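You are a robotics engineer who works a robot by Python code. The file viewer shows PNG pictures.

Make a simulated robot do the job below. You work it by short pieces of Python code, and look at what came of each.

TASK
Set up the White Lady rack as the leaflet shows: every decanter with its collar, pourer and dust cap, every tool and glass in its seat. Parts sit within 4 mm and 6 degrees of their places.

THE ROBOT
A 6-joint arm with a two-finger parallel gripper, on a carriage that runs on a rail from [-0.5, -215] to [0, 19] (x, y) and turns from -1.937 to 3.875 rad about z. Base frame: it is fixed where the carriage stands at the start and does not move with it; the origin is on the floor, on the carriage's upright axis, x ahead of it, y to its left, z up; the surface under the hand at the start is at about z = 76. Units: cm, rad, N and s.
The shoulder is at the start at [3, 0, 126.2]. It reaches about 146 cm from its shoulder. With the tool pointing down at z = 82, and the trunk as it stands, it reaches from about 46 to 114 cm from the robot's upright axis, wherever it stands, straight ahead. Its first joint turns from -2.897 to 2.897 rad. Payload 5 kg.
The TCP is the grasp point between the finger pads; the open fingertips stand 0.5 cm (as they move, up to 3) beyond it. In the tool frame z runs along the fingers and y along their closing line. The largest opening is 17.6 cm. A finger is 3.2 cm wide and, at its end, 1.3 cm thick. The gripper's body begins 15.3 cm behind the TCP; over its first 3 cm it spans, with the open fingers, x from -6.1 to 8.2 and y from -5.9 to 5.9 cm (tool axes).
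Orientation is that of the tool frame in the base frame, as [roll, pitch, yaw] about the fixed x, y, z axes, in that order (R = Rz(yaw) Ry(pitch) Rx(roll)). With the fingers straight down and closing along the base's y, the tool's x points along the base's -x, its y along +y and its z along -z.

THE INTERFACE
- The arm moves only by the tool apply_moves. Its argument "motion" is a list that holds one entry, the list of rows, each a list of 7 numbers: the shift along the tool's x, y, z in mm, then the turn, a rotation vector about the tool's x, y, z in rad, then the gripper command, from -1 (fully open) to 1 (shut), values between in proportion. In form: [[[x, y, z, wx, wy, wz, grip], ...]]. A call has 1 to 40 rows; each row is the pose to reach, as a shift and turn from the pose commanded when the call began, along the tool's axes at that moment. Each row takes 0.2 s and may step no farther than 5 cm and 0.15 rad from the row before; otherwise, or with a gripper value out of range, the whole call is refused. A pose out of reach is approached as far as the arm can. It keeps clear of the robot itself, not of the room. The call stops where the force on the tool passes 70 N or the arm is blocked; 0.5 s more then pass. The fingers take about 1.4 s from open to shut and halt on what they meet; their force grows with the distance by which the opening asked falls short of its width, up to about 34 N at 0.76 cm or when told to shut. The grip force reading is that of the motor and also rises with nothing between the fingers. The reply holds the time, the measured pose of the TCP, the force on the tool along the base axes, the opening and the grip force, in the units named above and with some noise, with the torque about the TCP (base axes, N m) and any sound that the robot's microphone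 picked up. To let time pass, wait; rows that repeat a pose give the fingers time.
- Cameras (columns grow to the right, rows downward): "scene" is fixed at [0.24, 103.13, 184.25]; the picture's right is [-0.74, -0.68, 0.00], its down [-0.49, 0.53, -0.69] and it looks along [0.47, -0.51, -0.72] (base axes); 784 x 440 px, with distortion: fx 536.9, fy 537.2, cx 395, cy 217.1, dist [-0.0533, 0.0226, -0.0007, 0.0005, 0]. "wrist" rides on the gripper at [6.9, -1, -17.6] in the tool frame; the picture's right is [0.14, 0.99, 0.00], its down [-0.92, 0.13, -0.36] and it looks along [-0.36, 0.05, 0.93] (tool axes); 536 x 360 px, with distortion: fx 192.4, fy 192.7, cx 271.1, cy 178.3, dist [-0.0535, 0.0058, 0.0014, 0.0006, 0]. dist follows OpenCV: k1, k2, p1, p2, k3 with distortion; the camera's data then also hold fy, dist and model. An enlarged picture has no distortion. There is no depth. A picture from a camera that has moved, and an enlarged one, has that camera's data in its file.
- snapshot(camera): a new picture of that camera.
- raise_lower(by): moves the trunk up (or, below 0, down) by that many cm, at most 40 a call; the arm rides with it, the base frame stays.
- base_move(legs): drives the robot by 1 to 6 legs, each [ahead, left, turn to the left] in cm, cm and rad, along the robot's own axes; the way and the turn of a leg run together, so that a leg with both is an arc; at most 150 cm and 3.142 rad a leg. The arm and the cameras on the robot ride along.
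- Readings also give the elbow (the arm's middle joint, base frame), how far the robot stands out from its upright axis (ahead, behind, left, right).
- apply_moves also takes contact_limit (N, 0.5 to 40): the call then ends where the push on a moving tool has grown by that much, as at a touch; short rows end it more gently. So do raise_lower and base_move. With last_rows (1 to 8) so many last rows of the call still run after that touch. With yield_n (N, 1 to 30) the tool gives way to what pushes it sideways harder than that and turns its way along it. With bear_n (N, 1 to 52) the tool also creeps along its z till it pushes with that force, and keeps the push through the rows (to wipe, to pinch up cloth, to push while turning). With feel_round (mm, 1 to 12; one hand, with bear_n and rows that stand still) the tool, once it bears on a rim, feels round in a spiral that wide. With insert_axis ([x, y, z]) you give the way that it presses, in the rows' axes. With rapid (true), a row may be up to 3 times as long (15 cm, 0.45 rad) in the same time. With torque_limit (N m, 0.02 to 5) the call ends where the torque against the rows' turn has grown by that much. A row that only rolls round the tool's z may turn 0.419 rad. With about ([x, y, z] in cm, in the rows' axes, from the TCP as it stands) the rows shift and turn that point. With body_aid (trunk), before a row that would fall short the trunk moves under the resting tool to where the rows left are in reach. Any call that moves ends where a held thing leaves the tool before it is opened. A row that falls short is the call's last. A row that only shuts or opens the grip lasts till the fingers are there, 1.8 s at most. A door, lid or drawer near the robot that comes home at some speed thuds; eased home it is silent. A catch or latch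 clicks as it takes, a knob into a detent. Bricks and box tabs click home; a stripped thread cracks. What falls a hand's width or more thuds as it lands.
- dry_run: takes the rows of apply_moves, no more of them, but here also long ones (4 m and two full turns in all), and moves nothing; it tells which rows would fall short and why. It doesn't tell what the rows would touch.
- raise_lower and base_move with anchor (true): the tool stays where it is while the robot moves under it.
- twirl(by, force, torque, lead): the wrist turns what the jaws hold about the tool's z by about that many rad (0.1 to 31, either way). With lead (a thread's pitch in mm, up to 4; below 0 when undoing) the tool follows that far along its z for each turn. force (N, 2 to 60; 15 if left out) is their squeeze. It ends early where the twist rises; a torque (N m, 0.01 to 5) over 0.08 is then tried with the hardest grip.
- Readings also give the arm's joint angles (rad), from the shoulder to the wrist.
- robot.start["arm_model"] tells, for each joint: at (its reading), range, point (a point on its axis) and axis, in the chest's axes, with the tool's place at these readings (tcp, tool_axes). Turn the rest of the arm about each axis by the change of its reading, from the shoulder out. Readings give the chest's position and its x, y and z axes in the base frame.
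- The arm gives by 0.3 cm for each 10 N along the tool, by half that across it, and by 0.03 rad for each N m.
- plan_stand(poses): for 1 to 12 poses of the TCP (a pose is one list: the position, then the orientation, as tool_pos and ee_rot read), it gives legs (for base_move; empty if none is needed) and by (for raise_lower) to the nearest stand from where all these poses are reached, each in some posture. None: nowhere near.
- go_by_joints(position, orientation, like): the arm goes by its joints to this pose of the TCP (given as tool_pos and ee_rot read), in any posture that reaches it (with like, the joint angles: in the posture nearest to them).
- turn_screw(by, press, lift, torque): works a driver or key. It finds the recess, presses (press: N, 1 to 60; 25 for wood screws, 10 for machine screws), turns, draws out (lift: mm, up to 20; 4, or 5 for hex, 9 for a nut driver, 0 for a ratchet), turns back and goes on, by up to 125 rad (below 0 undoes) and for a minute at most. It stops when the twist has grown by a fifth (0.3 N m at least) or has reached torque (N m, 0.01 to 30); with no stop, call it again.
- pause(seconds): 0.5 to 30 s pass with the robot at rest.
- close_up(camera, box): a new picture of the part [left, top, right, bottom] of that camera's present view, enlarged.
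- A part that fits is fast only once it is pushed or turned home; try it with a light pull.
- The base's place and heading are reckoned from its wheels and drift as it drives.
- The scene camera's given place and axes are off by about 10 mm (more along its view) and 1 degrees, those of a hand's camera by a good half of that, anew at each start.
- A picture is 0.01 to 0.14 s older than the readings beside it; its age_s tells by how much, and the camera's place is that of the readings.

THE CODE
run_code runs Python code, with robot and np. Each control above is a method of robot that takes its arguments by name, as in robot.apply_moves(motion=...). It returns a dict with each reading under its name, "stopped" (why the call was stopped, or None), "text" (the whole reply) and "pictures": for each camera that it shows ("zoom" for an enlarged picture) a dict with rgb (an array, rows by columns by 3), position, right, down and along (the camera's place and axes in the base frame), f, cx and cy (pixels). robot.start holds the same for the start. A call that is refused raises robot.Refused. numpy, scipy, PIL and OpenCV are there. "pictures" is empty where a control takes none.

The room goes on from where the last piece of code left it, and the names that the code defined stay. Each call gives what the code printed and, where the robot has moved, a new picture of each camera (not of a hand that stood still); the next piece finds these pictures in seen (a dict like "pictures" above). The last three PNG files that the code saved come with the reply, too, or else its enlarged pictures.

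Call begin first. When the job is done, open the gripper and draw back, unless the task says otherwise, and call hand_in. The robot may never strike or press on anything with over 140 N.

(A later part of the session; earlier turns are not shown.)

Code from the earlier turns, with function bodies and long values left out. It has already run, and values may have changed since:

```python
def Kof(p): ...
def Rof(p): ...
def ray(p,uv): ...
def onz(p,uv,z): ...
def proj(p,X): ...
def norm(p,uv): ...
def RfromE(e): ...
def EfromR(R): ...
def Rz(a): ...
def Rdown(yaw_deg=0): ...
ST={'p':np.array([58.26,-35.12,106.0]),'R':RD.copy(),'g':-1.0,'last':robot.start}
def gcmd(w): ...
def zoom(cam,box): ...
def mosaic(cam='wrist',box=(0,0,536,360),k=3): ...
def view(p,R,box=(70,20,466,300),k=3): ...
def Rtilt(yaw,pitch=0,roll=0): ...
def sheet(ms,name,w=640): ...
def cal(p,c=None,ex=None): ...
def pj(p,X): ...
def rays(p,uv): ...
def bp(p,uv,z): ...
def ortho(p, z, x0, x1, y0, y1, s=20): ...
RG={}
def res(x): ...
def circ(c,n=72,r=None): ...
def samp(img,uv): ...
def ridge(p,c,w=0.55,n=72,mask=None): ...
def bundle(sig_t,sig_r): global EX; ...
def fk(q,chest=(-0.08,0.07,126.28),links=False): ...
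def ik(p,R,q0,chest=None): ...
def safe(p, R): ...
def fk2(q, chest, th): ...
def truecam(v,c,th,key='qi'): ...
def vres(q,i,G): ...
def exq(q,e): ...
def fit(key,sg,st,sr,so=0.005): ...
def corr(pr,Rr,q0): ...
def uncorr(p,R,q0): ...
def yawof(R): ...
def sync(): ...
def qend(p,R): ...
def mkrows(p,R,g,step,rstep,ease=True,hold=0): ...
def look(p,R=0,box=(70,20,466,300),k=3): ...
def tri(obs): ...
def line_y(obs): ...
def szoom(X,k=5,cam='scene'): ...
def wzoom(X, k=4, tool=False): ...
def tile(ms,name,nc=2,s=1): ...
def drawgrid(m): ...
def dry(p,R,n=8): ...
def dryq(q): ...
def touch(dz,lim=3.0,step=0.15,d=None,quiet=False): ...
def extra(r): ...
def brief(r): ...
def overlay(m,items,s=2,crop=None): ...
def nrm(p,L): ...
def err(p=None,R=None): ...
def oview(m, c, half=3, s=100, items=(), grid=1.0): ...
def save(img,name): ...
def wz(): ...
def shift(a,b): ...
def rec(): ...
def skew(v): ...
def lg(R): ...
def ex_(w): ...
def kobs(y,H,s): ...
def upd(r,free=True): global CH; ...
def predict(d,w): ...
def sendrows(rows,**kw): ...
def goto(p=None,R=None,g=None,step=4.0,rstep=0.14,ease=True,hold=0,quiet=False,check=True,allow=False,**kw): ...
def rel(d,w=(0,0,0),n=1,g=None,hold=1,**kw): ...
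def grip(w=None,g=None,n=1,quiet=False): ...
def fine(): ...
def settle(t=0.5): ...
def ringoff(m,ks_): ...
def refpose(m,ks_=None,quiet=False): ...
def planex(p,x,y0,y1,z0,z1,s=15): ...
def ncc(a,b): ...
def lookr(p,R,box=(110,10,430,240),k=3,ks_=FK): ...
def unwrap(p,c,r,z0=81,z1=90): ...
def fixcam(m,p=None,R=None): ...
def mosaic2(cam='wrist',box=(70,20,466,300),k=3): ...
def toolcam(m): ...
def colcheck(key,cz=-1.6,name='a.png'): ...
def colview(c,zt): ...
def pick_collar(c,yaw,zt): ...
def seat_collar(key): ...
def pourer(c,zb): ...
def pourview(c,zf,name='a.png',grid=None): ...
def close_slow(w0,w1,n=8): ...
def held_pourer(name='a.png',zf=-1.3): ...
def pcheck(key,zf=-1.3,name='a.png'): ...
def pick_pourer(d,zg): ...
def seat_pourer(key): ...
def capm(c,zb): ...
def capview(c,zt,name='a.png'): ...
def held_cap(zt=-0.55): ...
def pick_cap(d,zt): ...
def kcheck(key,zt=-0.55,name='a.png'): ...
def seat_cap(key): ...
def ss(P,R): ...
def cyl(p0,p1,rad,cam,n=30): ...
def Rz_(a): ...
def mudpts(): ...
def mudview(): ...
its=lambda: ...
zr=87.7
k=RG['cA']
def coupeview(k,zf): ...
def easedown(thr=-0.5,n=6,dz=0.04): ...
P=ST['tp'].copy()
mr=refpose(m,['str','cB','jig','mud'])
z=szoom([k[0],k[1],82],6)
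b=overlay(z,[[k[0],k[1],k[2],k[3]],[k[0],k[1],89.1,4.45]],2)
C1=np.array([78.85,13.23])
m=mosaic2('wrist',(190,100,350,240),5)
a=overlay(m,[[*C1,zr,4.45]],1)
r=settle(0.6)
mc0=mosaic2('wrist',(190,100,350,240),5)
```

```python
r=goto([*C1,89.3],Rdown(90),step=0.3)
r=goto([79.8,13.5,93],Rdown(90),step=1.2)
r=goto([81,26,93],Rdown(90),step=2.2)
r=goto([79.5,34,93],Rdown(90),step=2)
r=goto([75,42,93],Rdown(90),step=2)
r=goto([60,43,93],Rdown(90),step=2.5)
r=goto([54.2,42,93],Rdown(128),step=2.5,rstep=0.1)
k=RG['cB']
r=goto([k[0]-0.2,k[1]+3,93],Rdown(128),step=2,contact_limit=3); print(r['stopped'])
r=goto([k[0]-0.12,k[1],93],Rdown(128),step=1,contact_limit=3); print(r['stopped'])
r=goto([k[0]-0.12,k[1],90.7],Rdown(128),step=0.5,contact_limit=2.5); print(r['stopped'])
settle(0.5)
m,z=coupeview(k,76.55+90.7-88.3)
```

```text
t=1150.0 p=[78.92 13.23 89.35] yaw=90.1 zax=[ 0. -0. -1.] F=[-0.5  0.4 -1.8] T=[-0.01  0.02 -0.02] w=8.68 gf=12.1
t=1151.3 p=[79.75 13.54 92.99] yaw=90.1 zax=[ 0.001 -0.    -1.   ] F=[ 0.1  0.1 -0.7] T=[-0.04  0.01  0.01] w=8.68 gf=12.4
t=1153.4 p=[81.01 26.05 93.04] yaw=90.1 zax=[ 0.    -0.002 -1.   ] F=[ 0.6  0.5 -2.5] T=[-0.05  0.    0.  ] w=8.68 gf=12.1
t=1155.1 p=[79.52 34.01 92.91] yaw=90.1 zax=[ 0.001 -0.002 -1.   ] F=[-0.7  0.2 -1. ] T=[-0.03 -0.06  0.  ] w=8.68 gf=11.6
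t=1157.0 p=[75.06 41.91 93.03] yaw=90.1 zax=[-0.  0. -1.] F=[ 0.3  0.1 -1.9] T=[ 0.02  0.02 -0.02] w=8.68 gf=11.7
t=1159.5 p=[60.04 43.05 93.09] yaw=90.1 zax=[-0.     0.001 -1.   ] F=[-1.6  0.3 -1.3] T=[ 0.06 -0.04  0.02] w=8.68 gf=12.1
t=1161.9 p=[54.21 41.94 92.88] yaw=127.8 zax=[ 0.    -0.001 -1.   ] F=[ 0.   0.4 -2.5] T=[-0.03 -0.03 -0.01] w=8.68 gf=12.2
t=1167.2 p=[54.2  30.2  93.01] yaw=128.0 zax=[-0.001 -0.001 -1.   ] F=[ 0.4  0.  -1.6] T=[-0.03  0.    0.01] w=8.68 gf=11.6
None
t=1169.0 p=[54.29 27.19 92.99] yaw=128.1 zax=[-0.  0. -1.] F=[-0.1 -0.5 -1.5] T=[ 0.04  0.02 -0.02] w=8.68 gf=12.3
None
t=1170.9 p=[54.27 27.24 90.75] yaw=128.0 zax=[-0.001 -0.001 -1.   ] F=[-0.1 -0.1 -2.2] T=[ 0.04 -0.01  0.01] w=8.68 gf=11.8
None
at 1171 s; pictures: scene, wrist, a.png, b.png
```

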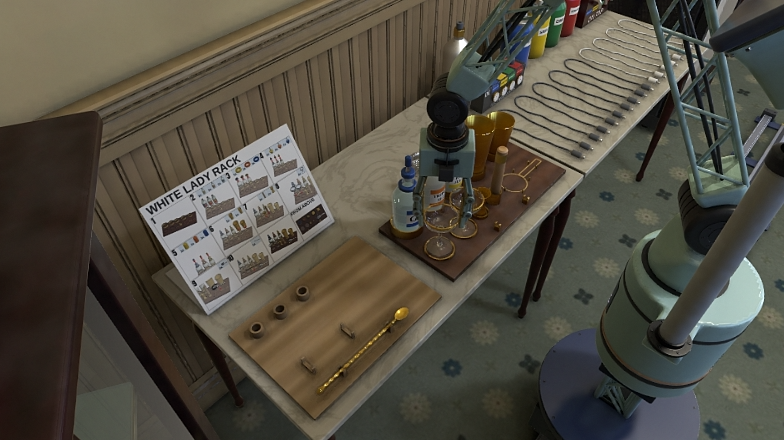

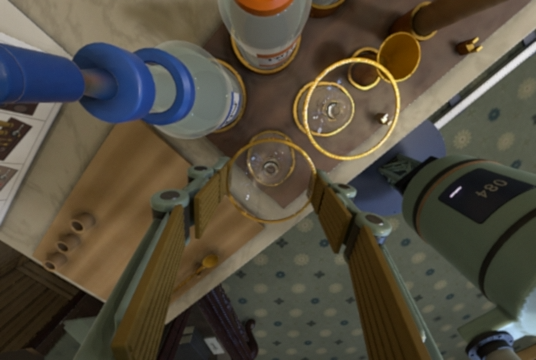

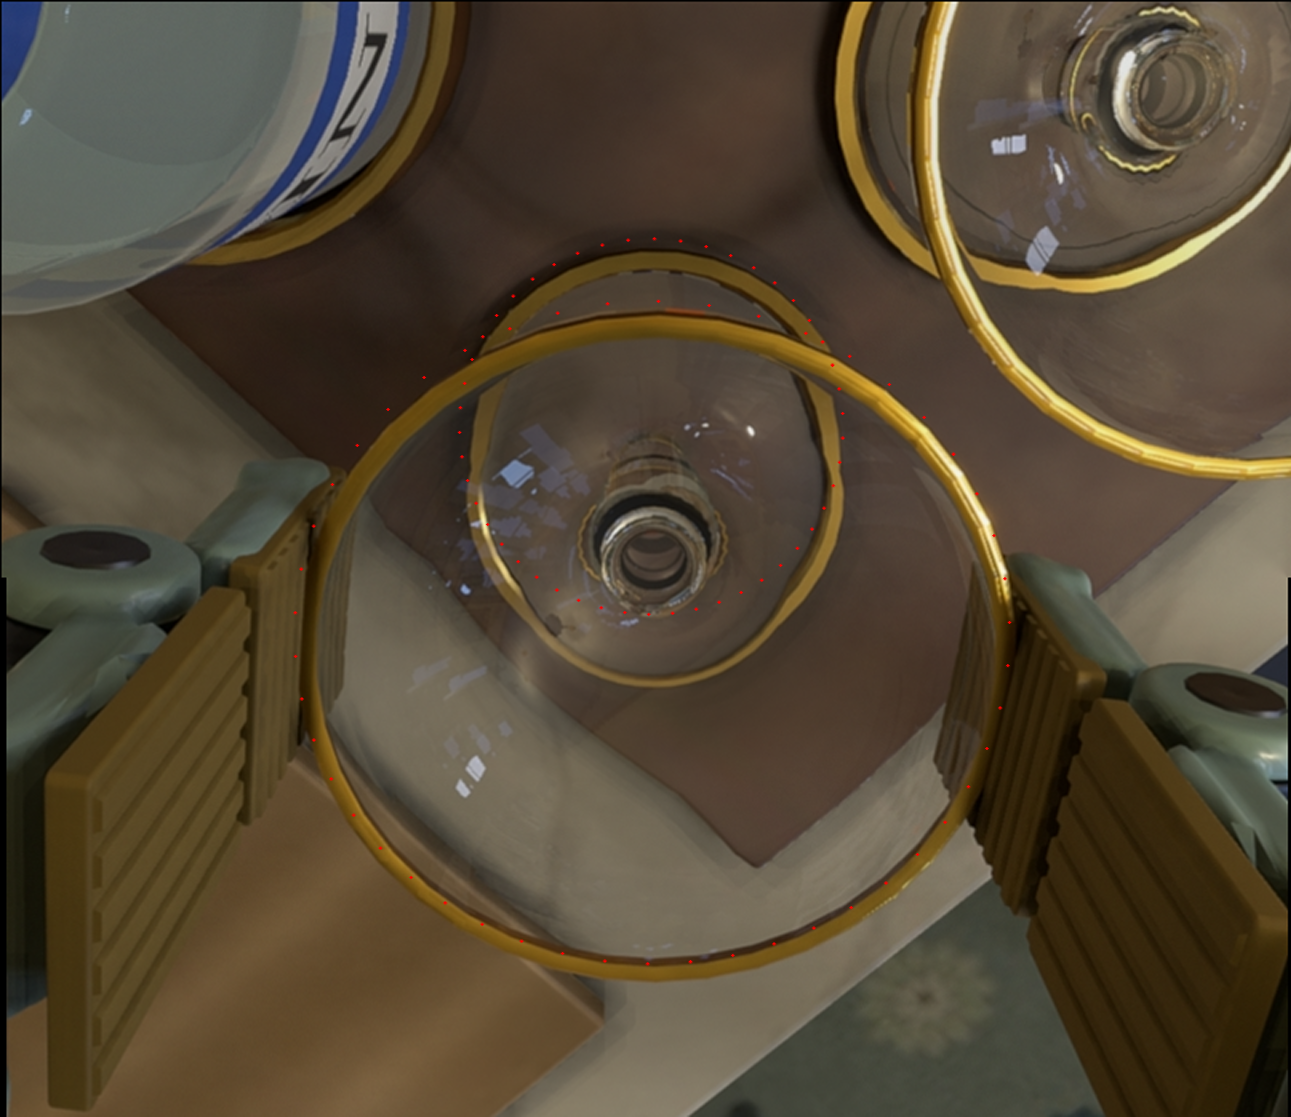

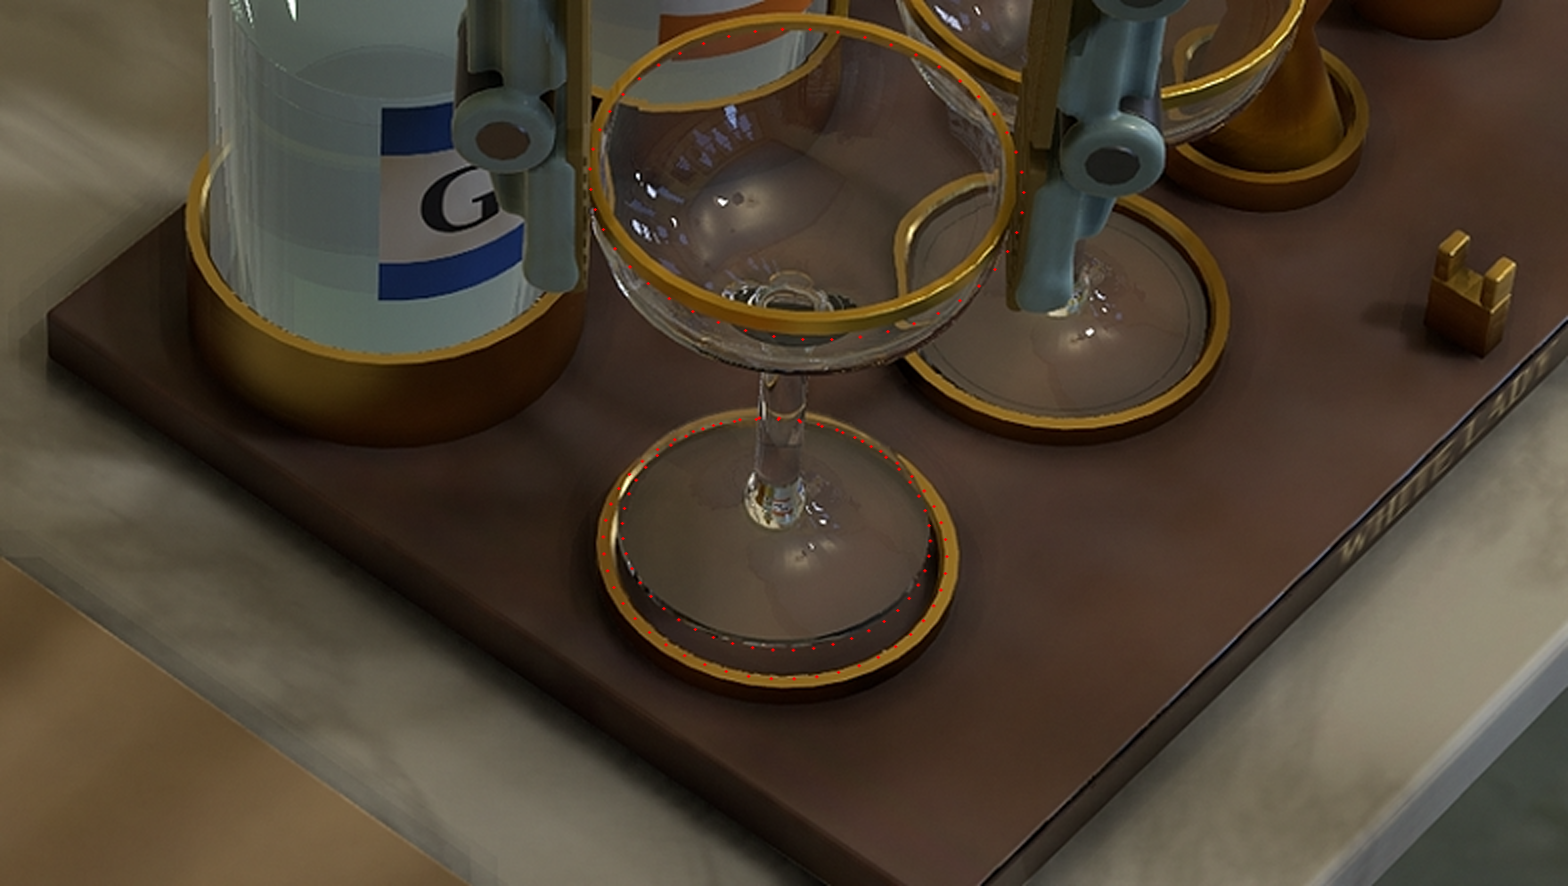

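```python
r=rel([-0.19,0.145,-0.3],n=2,hold=2)
settle(0.5)
m,z=coupeview(k,76.55+90.45-88.3)
```

```text
at 1173 s; pictures: scene, wrist, a.png, b.png
```

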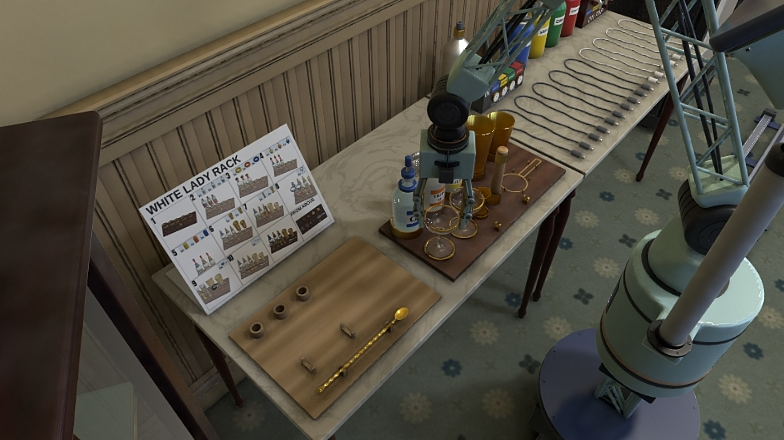

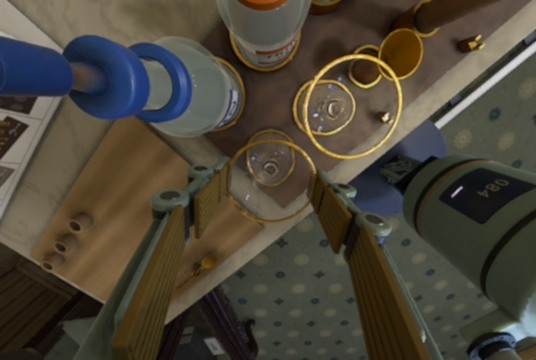

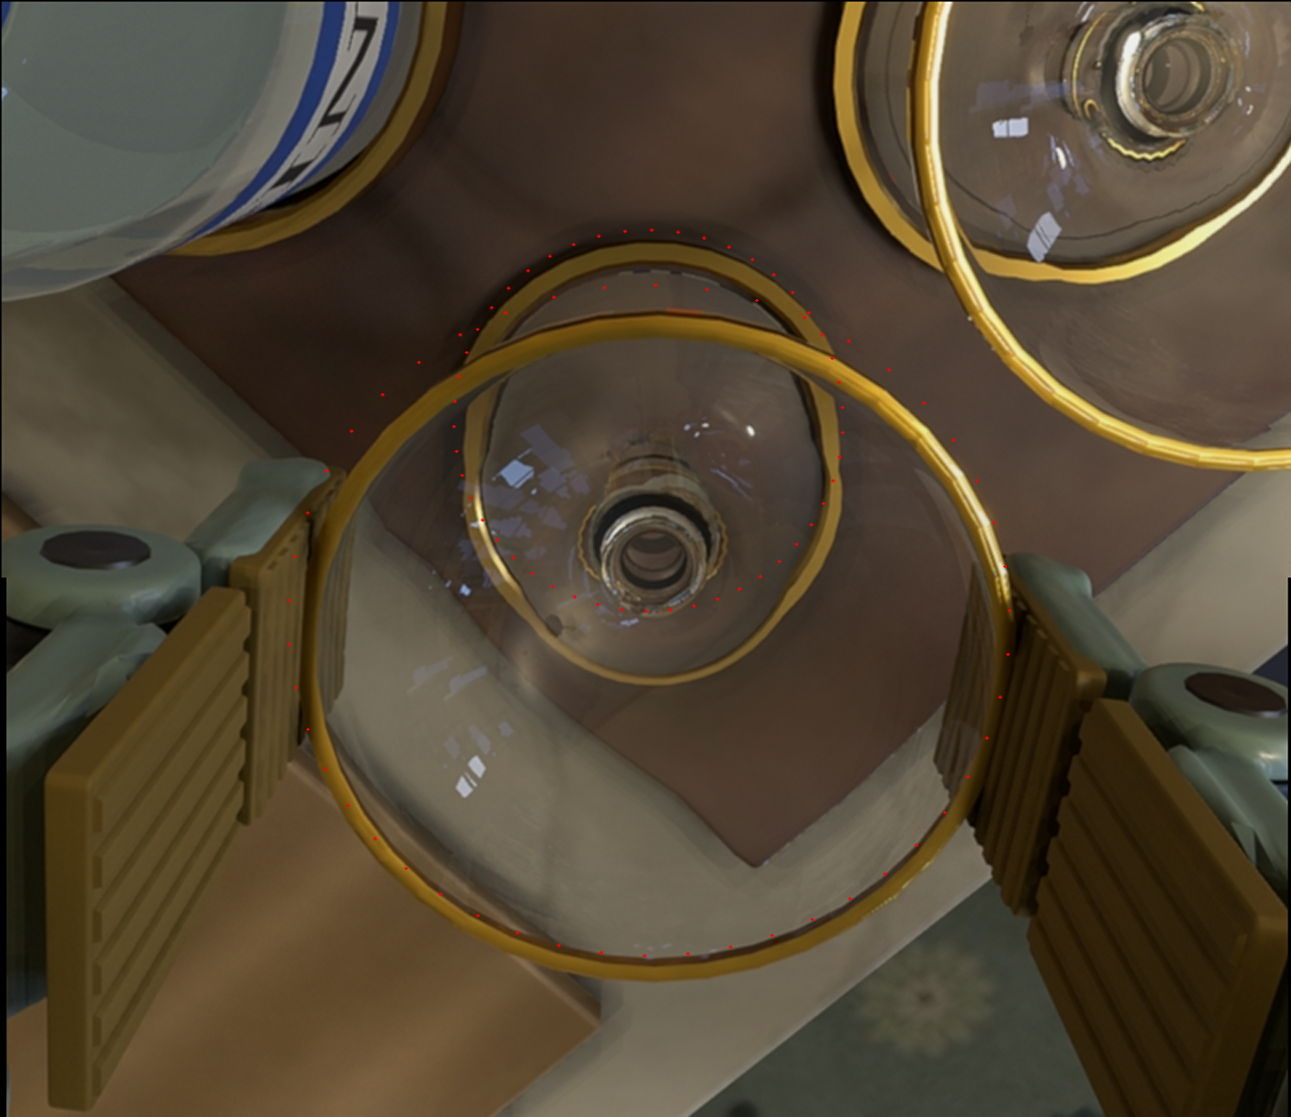

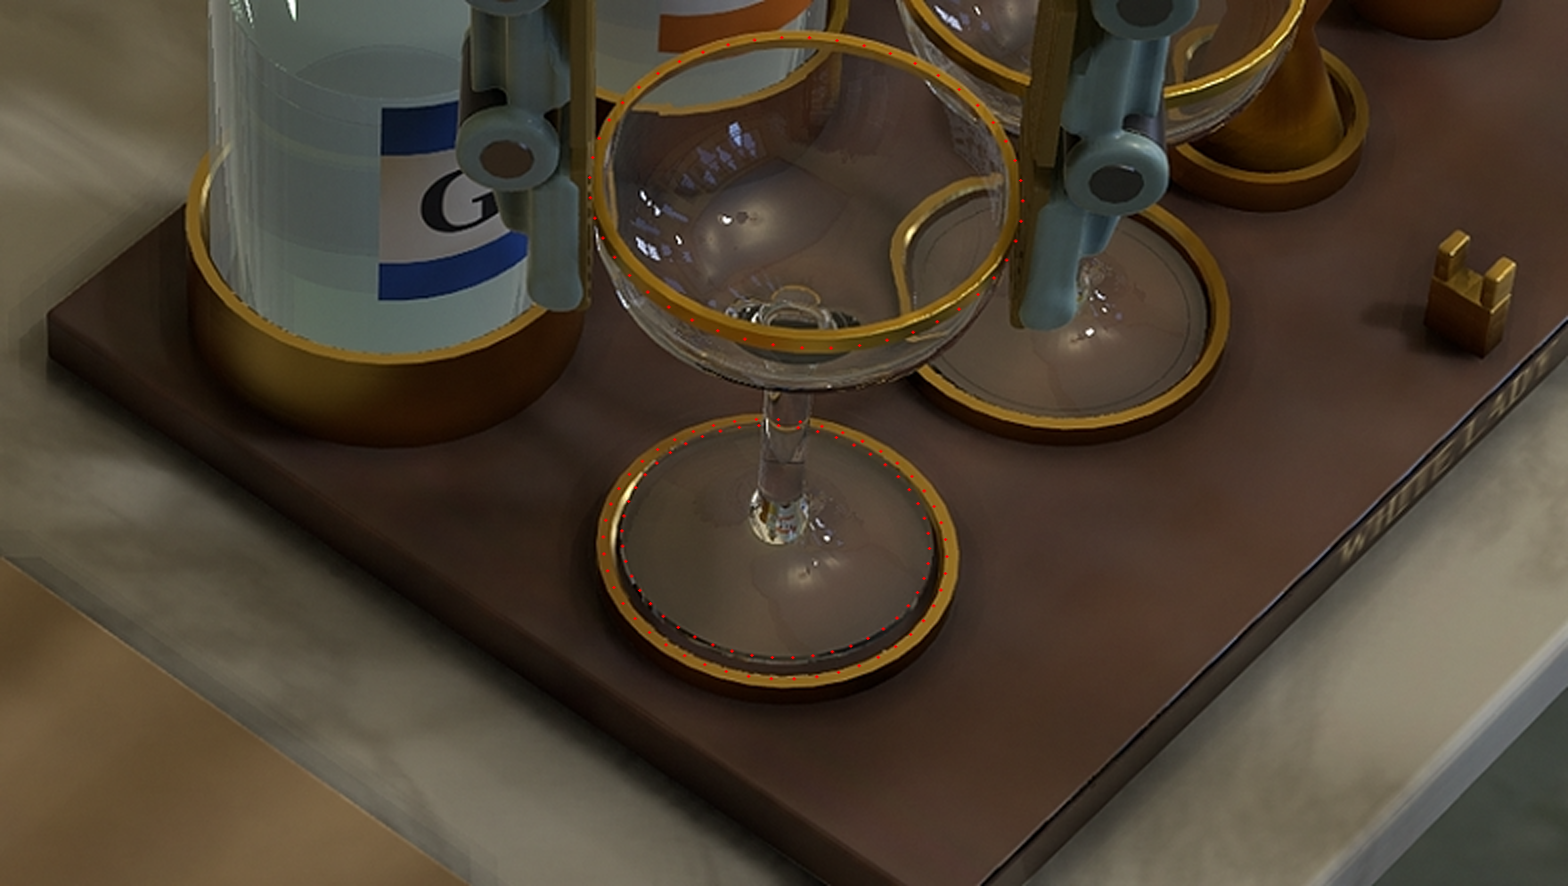

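```python
r=touch(1.0,lim=2.2,step=0.06)
r=settle(0.8); print(brief(r))
if r['mean force'][2]<-0.5: r=easedown()
m,z=coupeview(k,77.97)
```

```text
t=1175.8 p=[54.1  27.39 89.82] yaw=128.0 zax=[ 0.    -0.001 -1.   ] F=[-1.   0.6  0.2] T=[-0.02 -0.01  0.02] w=8.68 gf=12.4 STOP:stopped in row 13: the force on the tool changed by as much as was asked; t
t=1176.6 p=[54.1  27.39 89.82] yaw=128.0 zax=[ 0.    -0.001 -1.   ] F=[-0.36  0.37  0.01] T=[-0.01  0.01  0.03] w=8.68 gf=11.7
at 1177 s; pictures: scene, wrist, a.png, b.png
```

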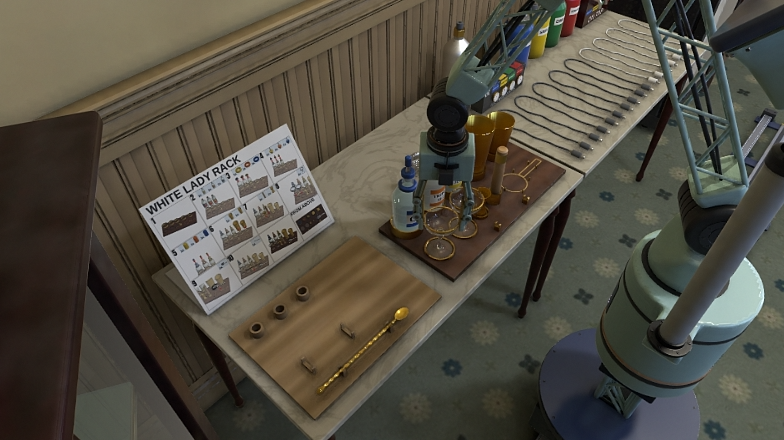

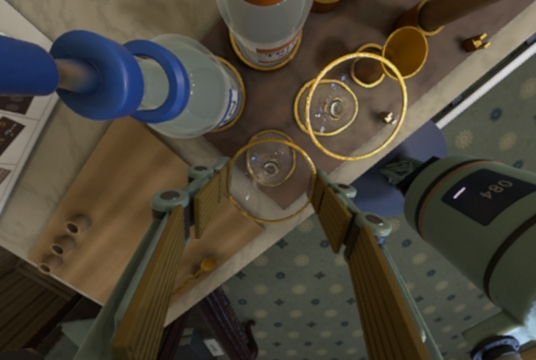

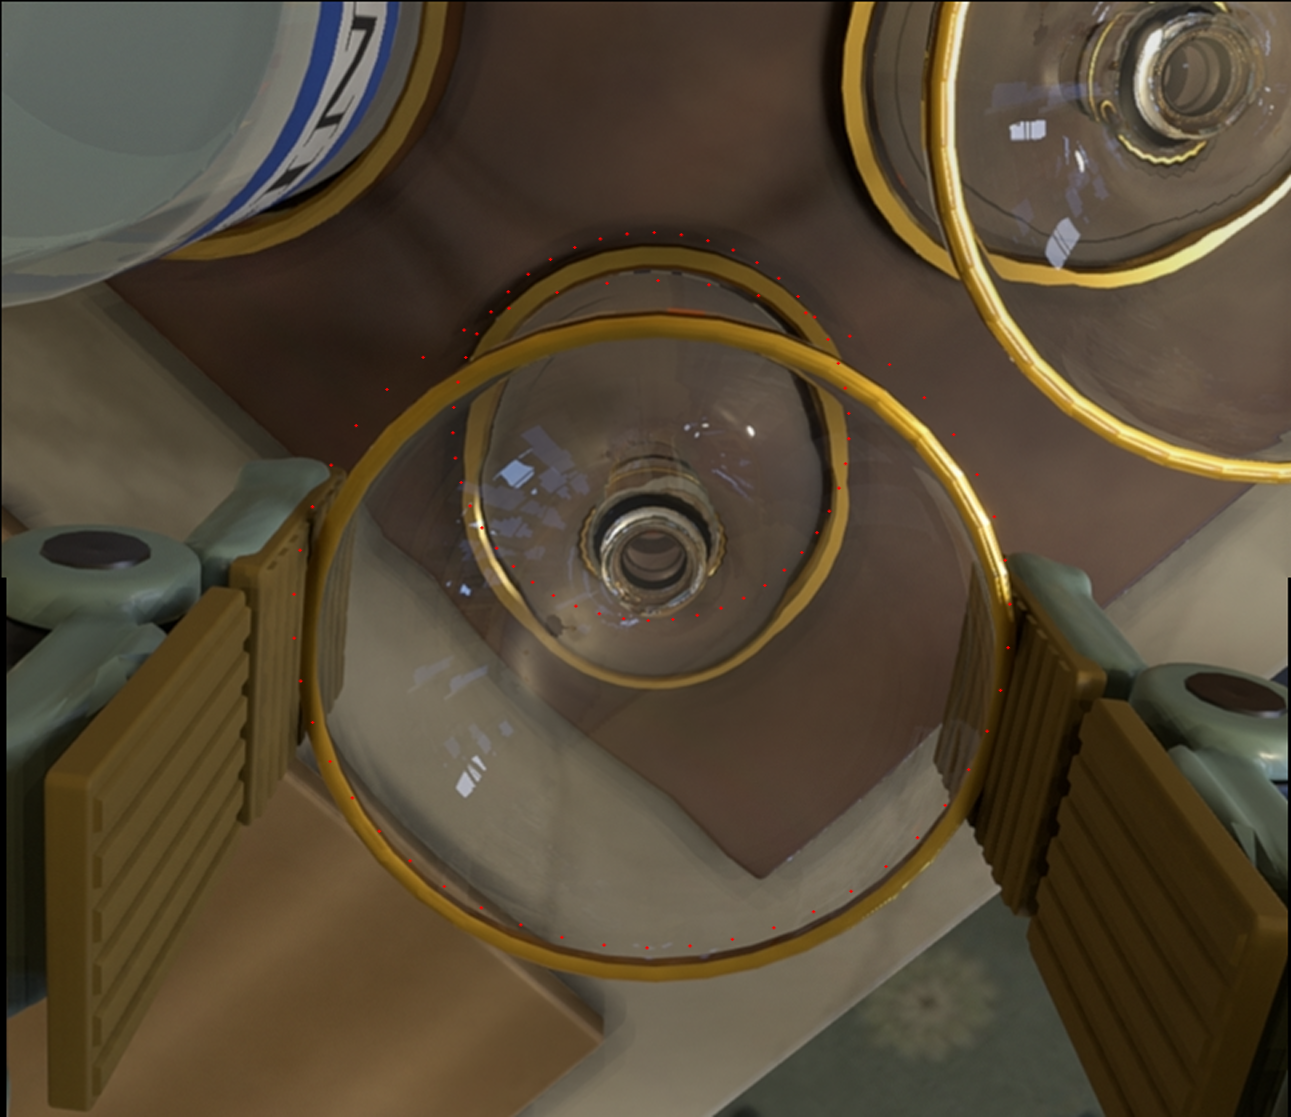

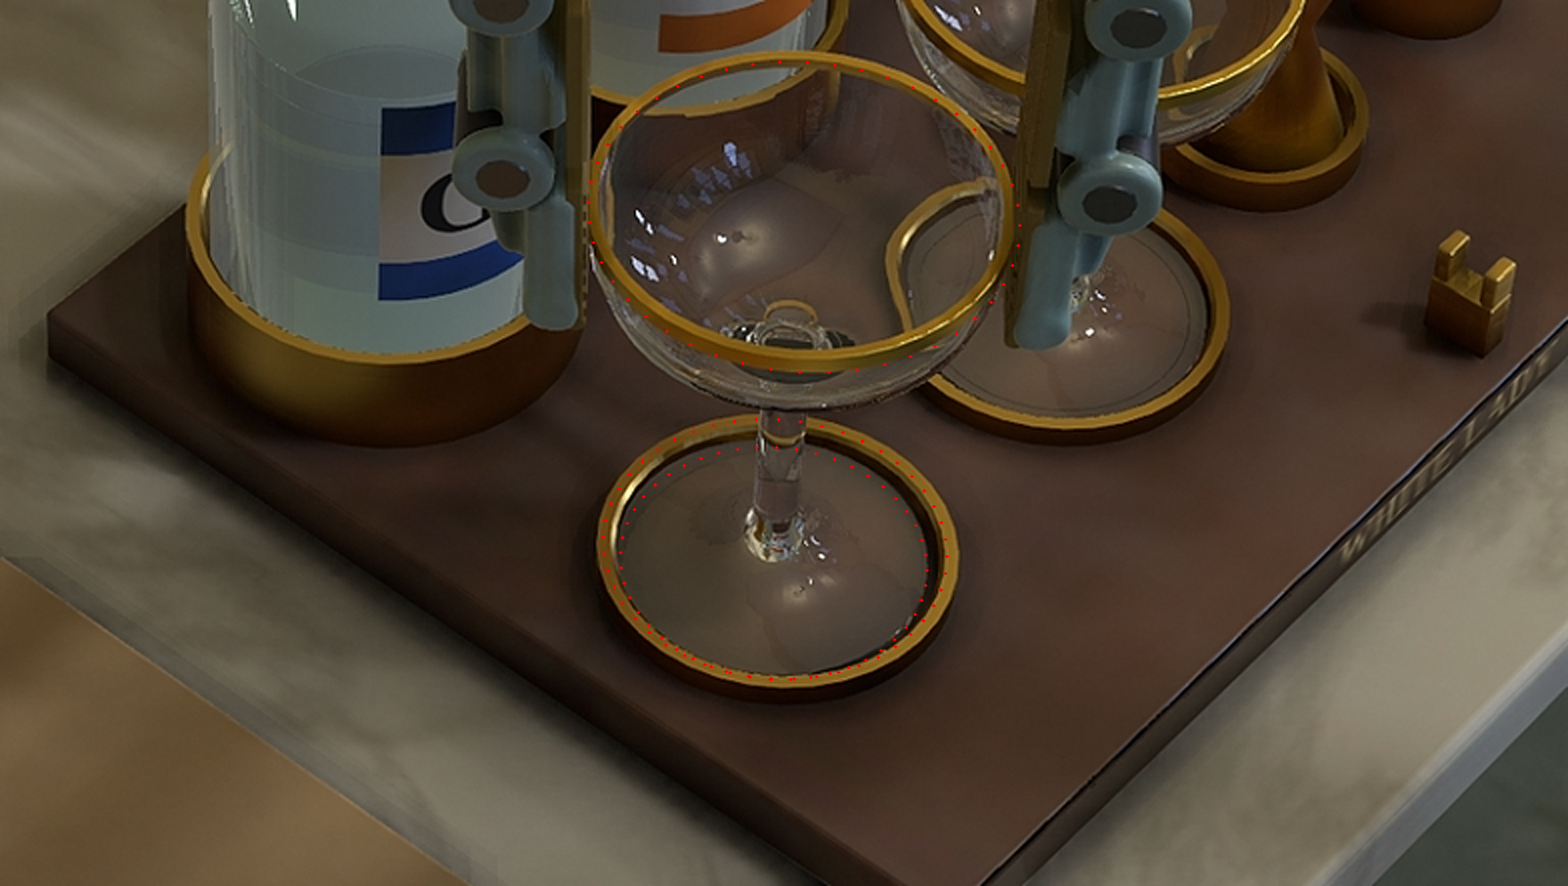

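```python
r=close_slow(8.36,9.5,7)
r=grip(9.9)
P=ST['tp'].copy()
r=goto([P[0],P[1],94],Rdown(128),step=0.7,contact_limit=2.5); print(r['stopped'])
r=goto([54.3,24,95],Rdown(110),step=1.5)
r=goto([54.4,20,95.5],Rdown(10),step=1.5)
settle(0.5)
m=mosaic2('wrist',(150,70,400,240),4)
mr=refpose(m,['cA','cB','jig','mud'])
a=oview(mr,(k[0],k[1],89.1),5.5,80,[[k[0],k[1],89.1,4.45]])
z=szoom([k[0],k[1]-3,82],6); b=overlay(z,[[k[0],k[1],k[2],k[3]],[k[0],k[1],89.1,4.45],[*RG['cA'][:2],89.1,4.45]],2)
tile([a,b[:880,340:1220]],'a.png',2,1)
```

```text
t=1178.9 p=[54.1  27.39 89.82] yaw=128.0 zax=[ 0.001 -0.    -1.   ] F=[-0.11 -0.25 -0.16] T=[ 0.    0.02 -0.01] w=9.80 gf=0.0
t=1179.6 p=[54.1  27.39 89.82] yaw=128.0 zax=[ 0.001 -0.    -1.   ] F=[ 0.08 -0.07 -0.04] T=[ 0.03 -0.02  0.02] w=9.91 gf=0.0
t=1182.0 p=[54.1  27.36 94.02] yaw=128.0 zax=[ 0.002  0.001 -1.   ] F=[0.1 0.3 0. ] T=[0.   0.01 0.  ] w=9.91 gf=0.1
None
t=1183.4 p=[54.35 23.98 94.97] yaw=109.8 zax=[-0.001  0.002 -1.   ] F=[ 0.   0.5 -1. ] T=[ 0.03 -0.04 -0.03] w=9.91 gf=0.1
t=1187.4 p=[54.41 20.03 95.46] yaw=10.2 zax=[ 0.001  0.001 -1.   ] F=[ 0.5  0.7 -0.4] T=[ 0.02 -0.03 -0.02] w=9.91 gf=0.1
refpose {'cA': 68, 'cB': 57, 'jig': 35, 'mud': 44} [0.85  0.043 0.092] [-3.424 22.914 -0.892] med 0.06724217469066651
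at 1188 s; pictures: scene, wrist, a.png
```

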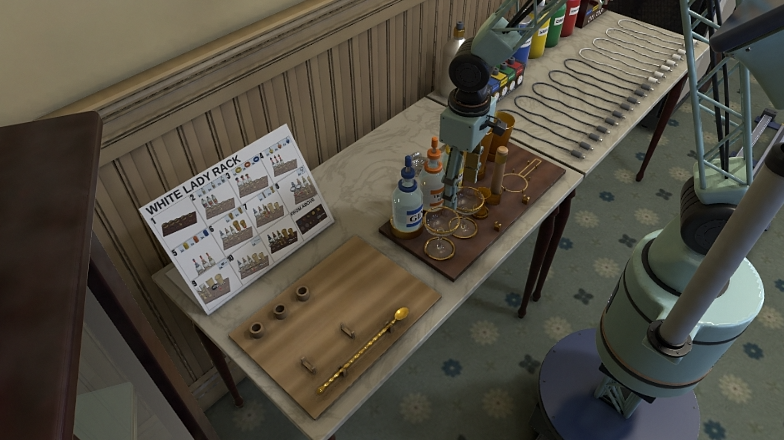

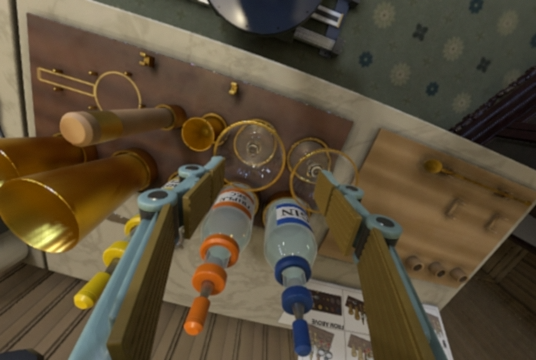

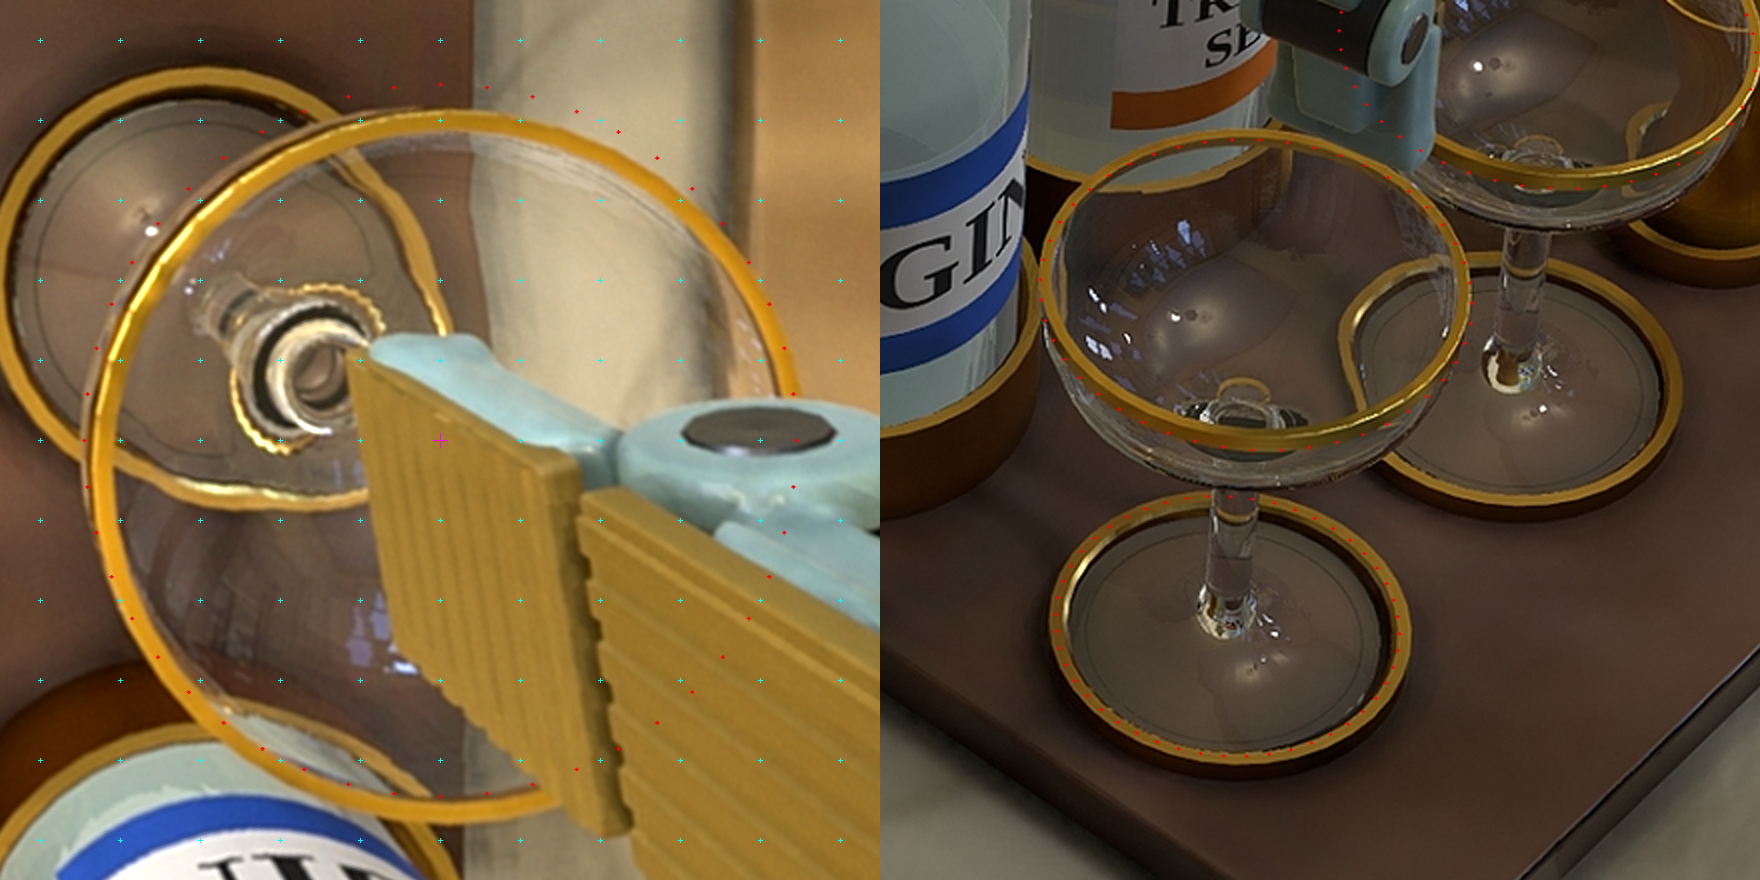

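```python
r=goto([55.5,15,109],Rdown(10),step=3)
r=goto([80,8,109],Rdown(90),step=3.5)
r=goto([81.5,4,88],Rdown(90),step=3,g=gcmd(12))
settle(0.5)
VS=[mosaic2('wrist',(190,0,370,220),4)]
r=goto([86,0,88],Rdown(0),step=3)
settle(0.5)
VS.append(mosaic2('wrist',(130,40,370,200),4))
save(ortho(VS[0],76.7,74,88,-13,11,80),'a.png')
save(ortho(VS[1],76.7,74,88,-13,11,80),'b.png')
```

```text
t=1189.8 p=[ 55.43  14.93 109.06] yaw=9.9 zax=[ 0.001  0.002 -1.   ] F=[ 0.3 -0.8  0.6] T=[ 0.01 -0.03  0.01] w=9.91 gf=0.0
t=1193.3 p=[ 80.06   8.07 108.95] yaw=89.9 zax=[ 0.002  0.001 -1.   ] F=[ 0.6 -0.7 -0.3] T=[0.01 0.03 0.01] w=9.91 gf=0.2
t=1195.8 p=[81.57  3.94 88.01] yaw=90.0 zax=[ 0.     0.001 -1.   ] F=[1.1 0.  0.4] T=[0.01 0.05 0.03] w=11.97 gf=0.0
t=1200.2 p=[85.94 -0.06 88.02] yaw=-0.0 zax=[-0.003 -0.001 -1.   ] F=[ 0.1 -0.2  0. ] T=[ 0.08  0.04 -0.01] w=11.97 gf=0.2
at 1201 s; pictures: scene, wrist, a.png, b.png
```

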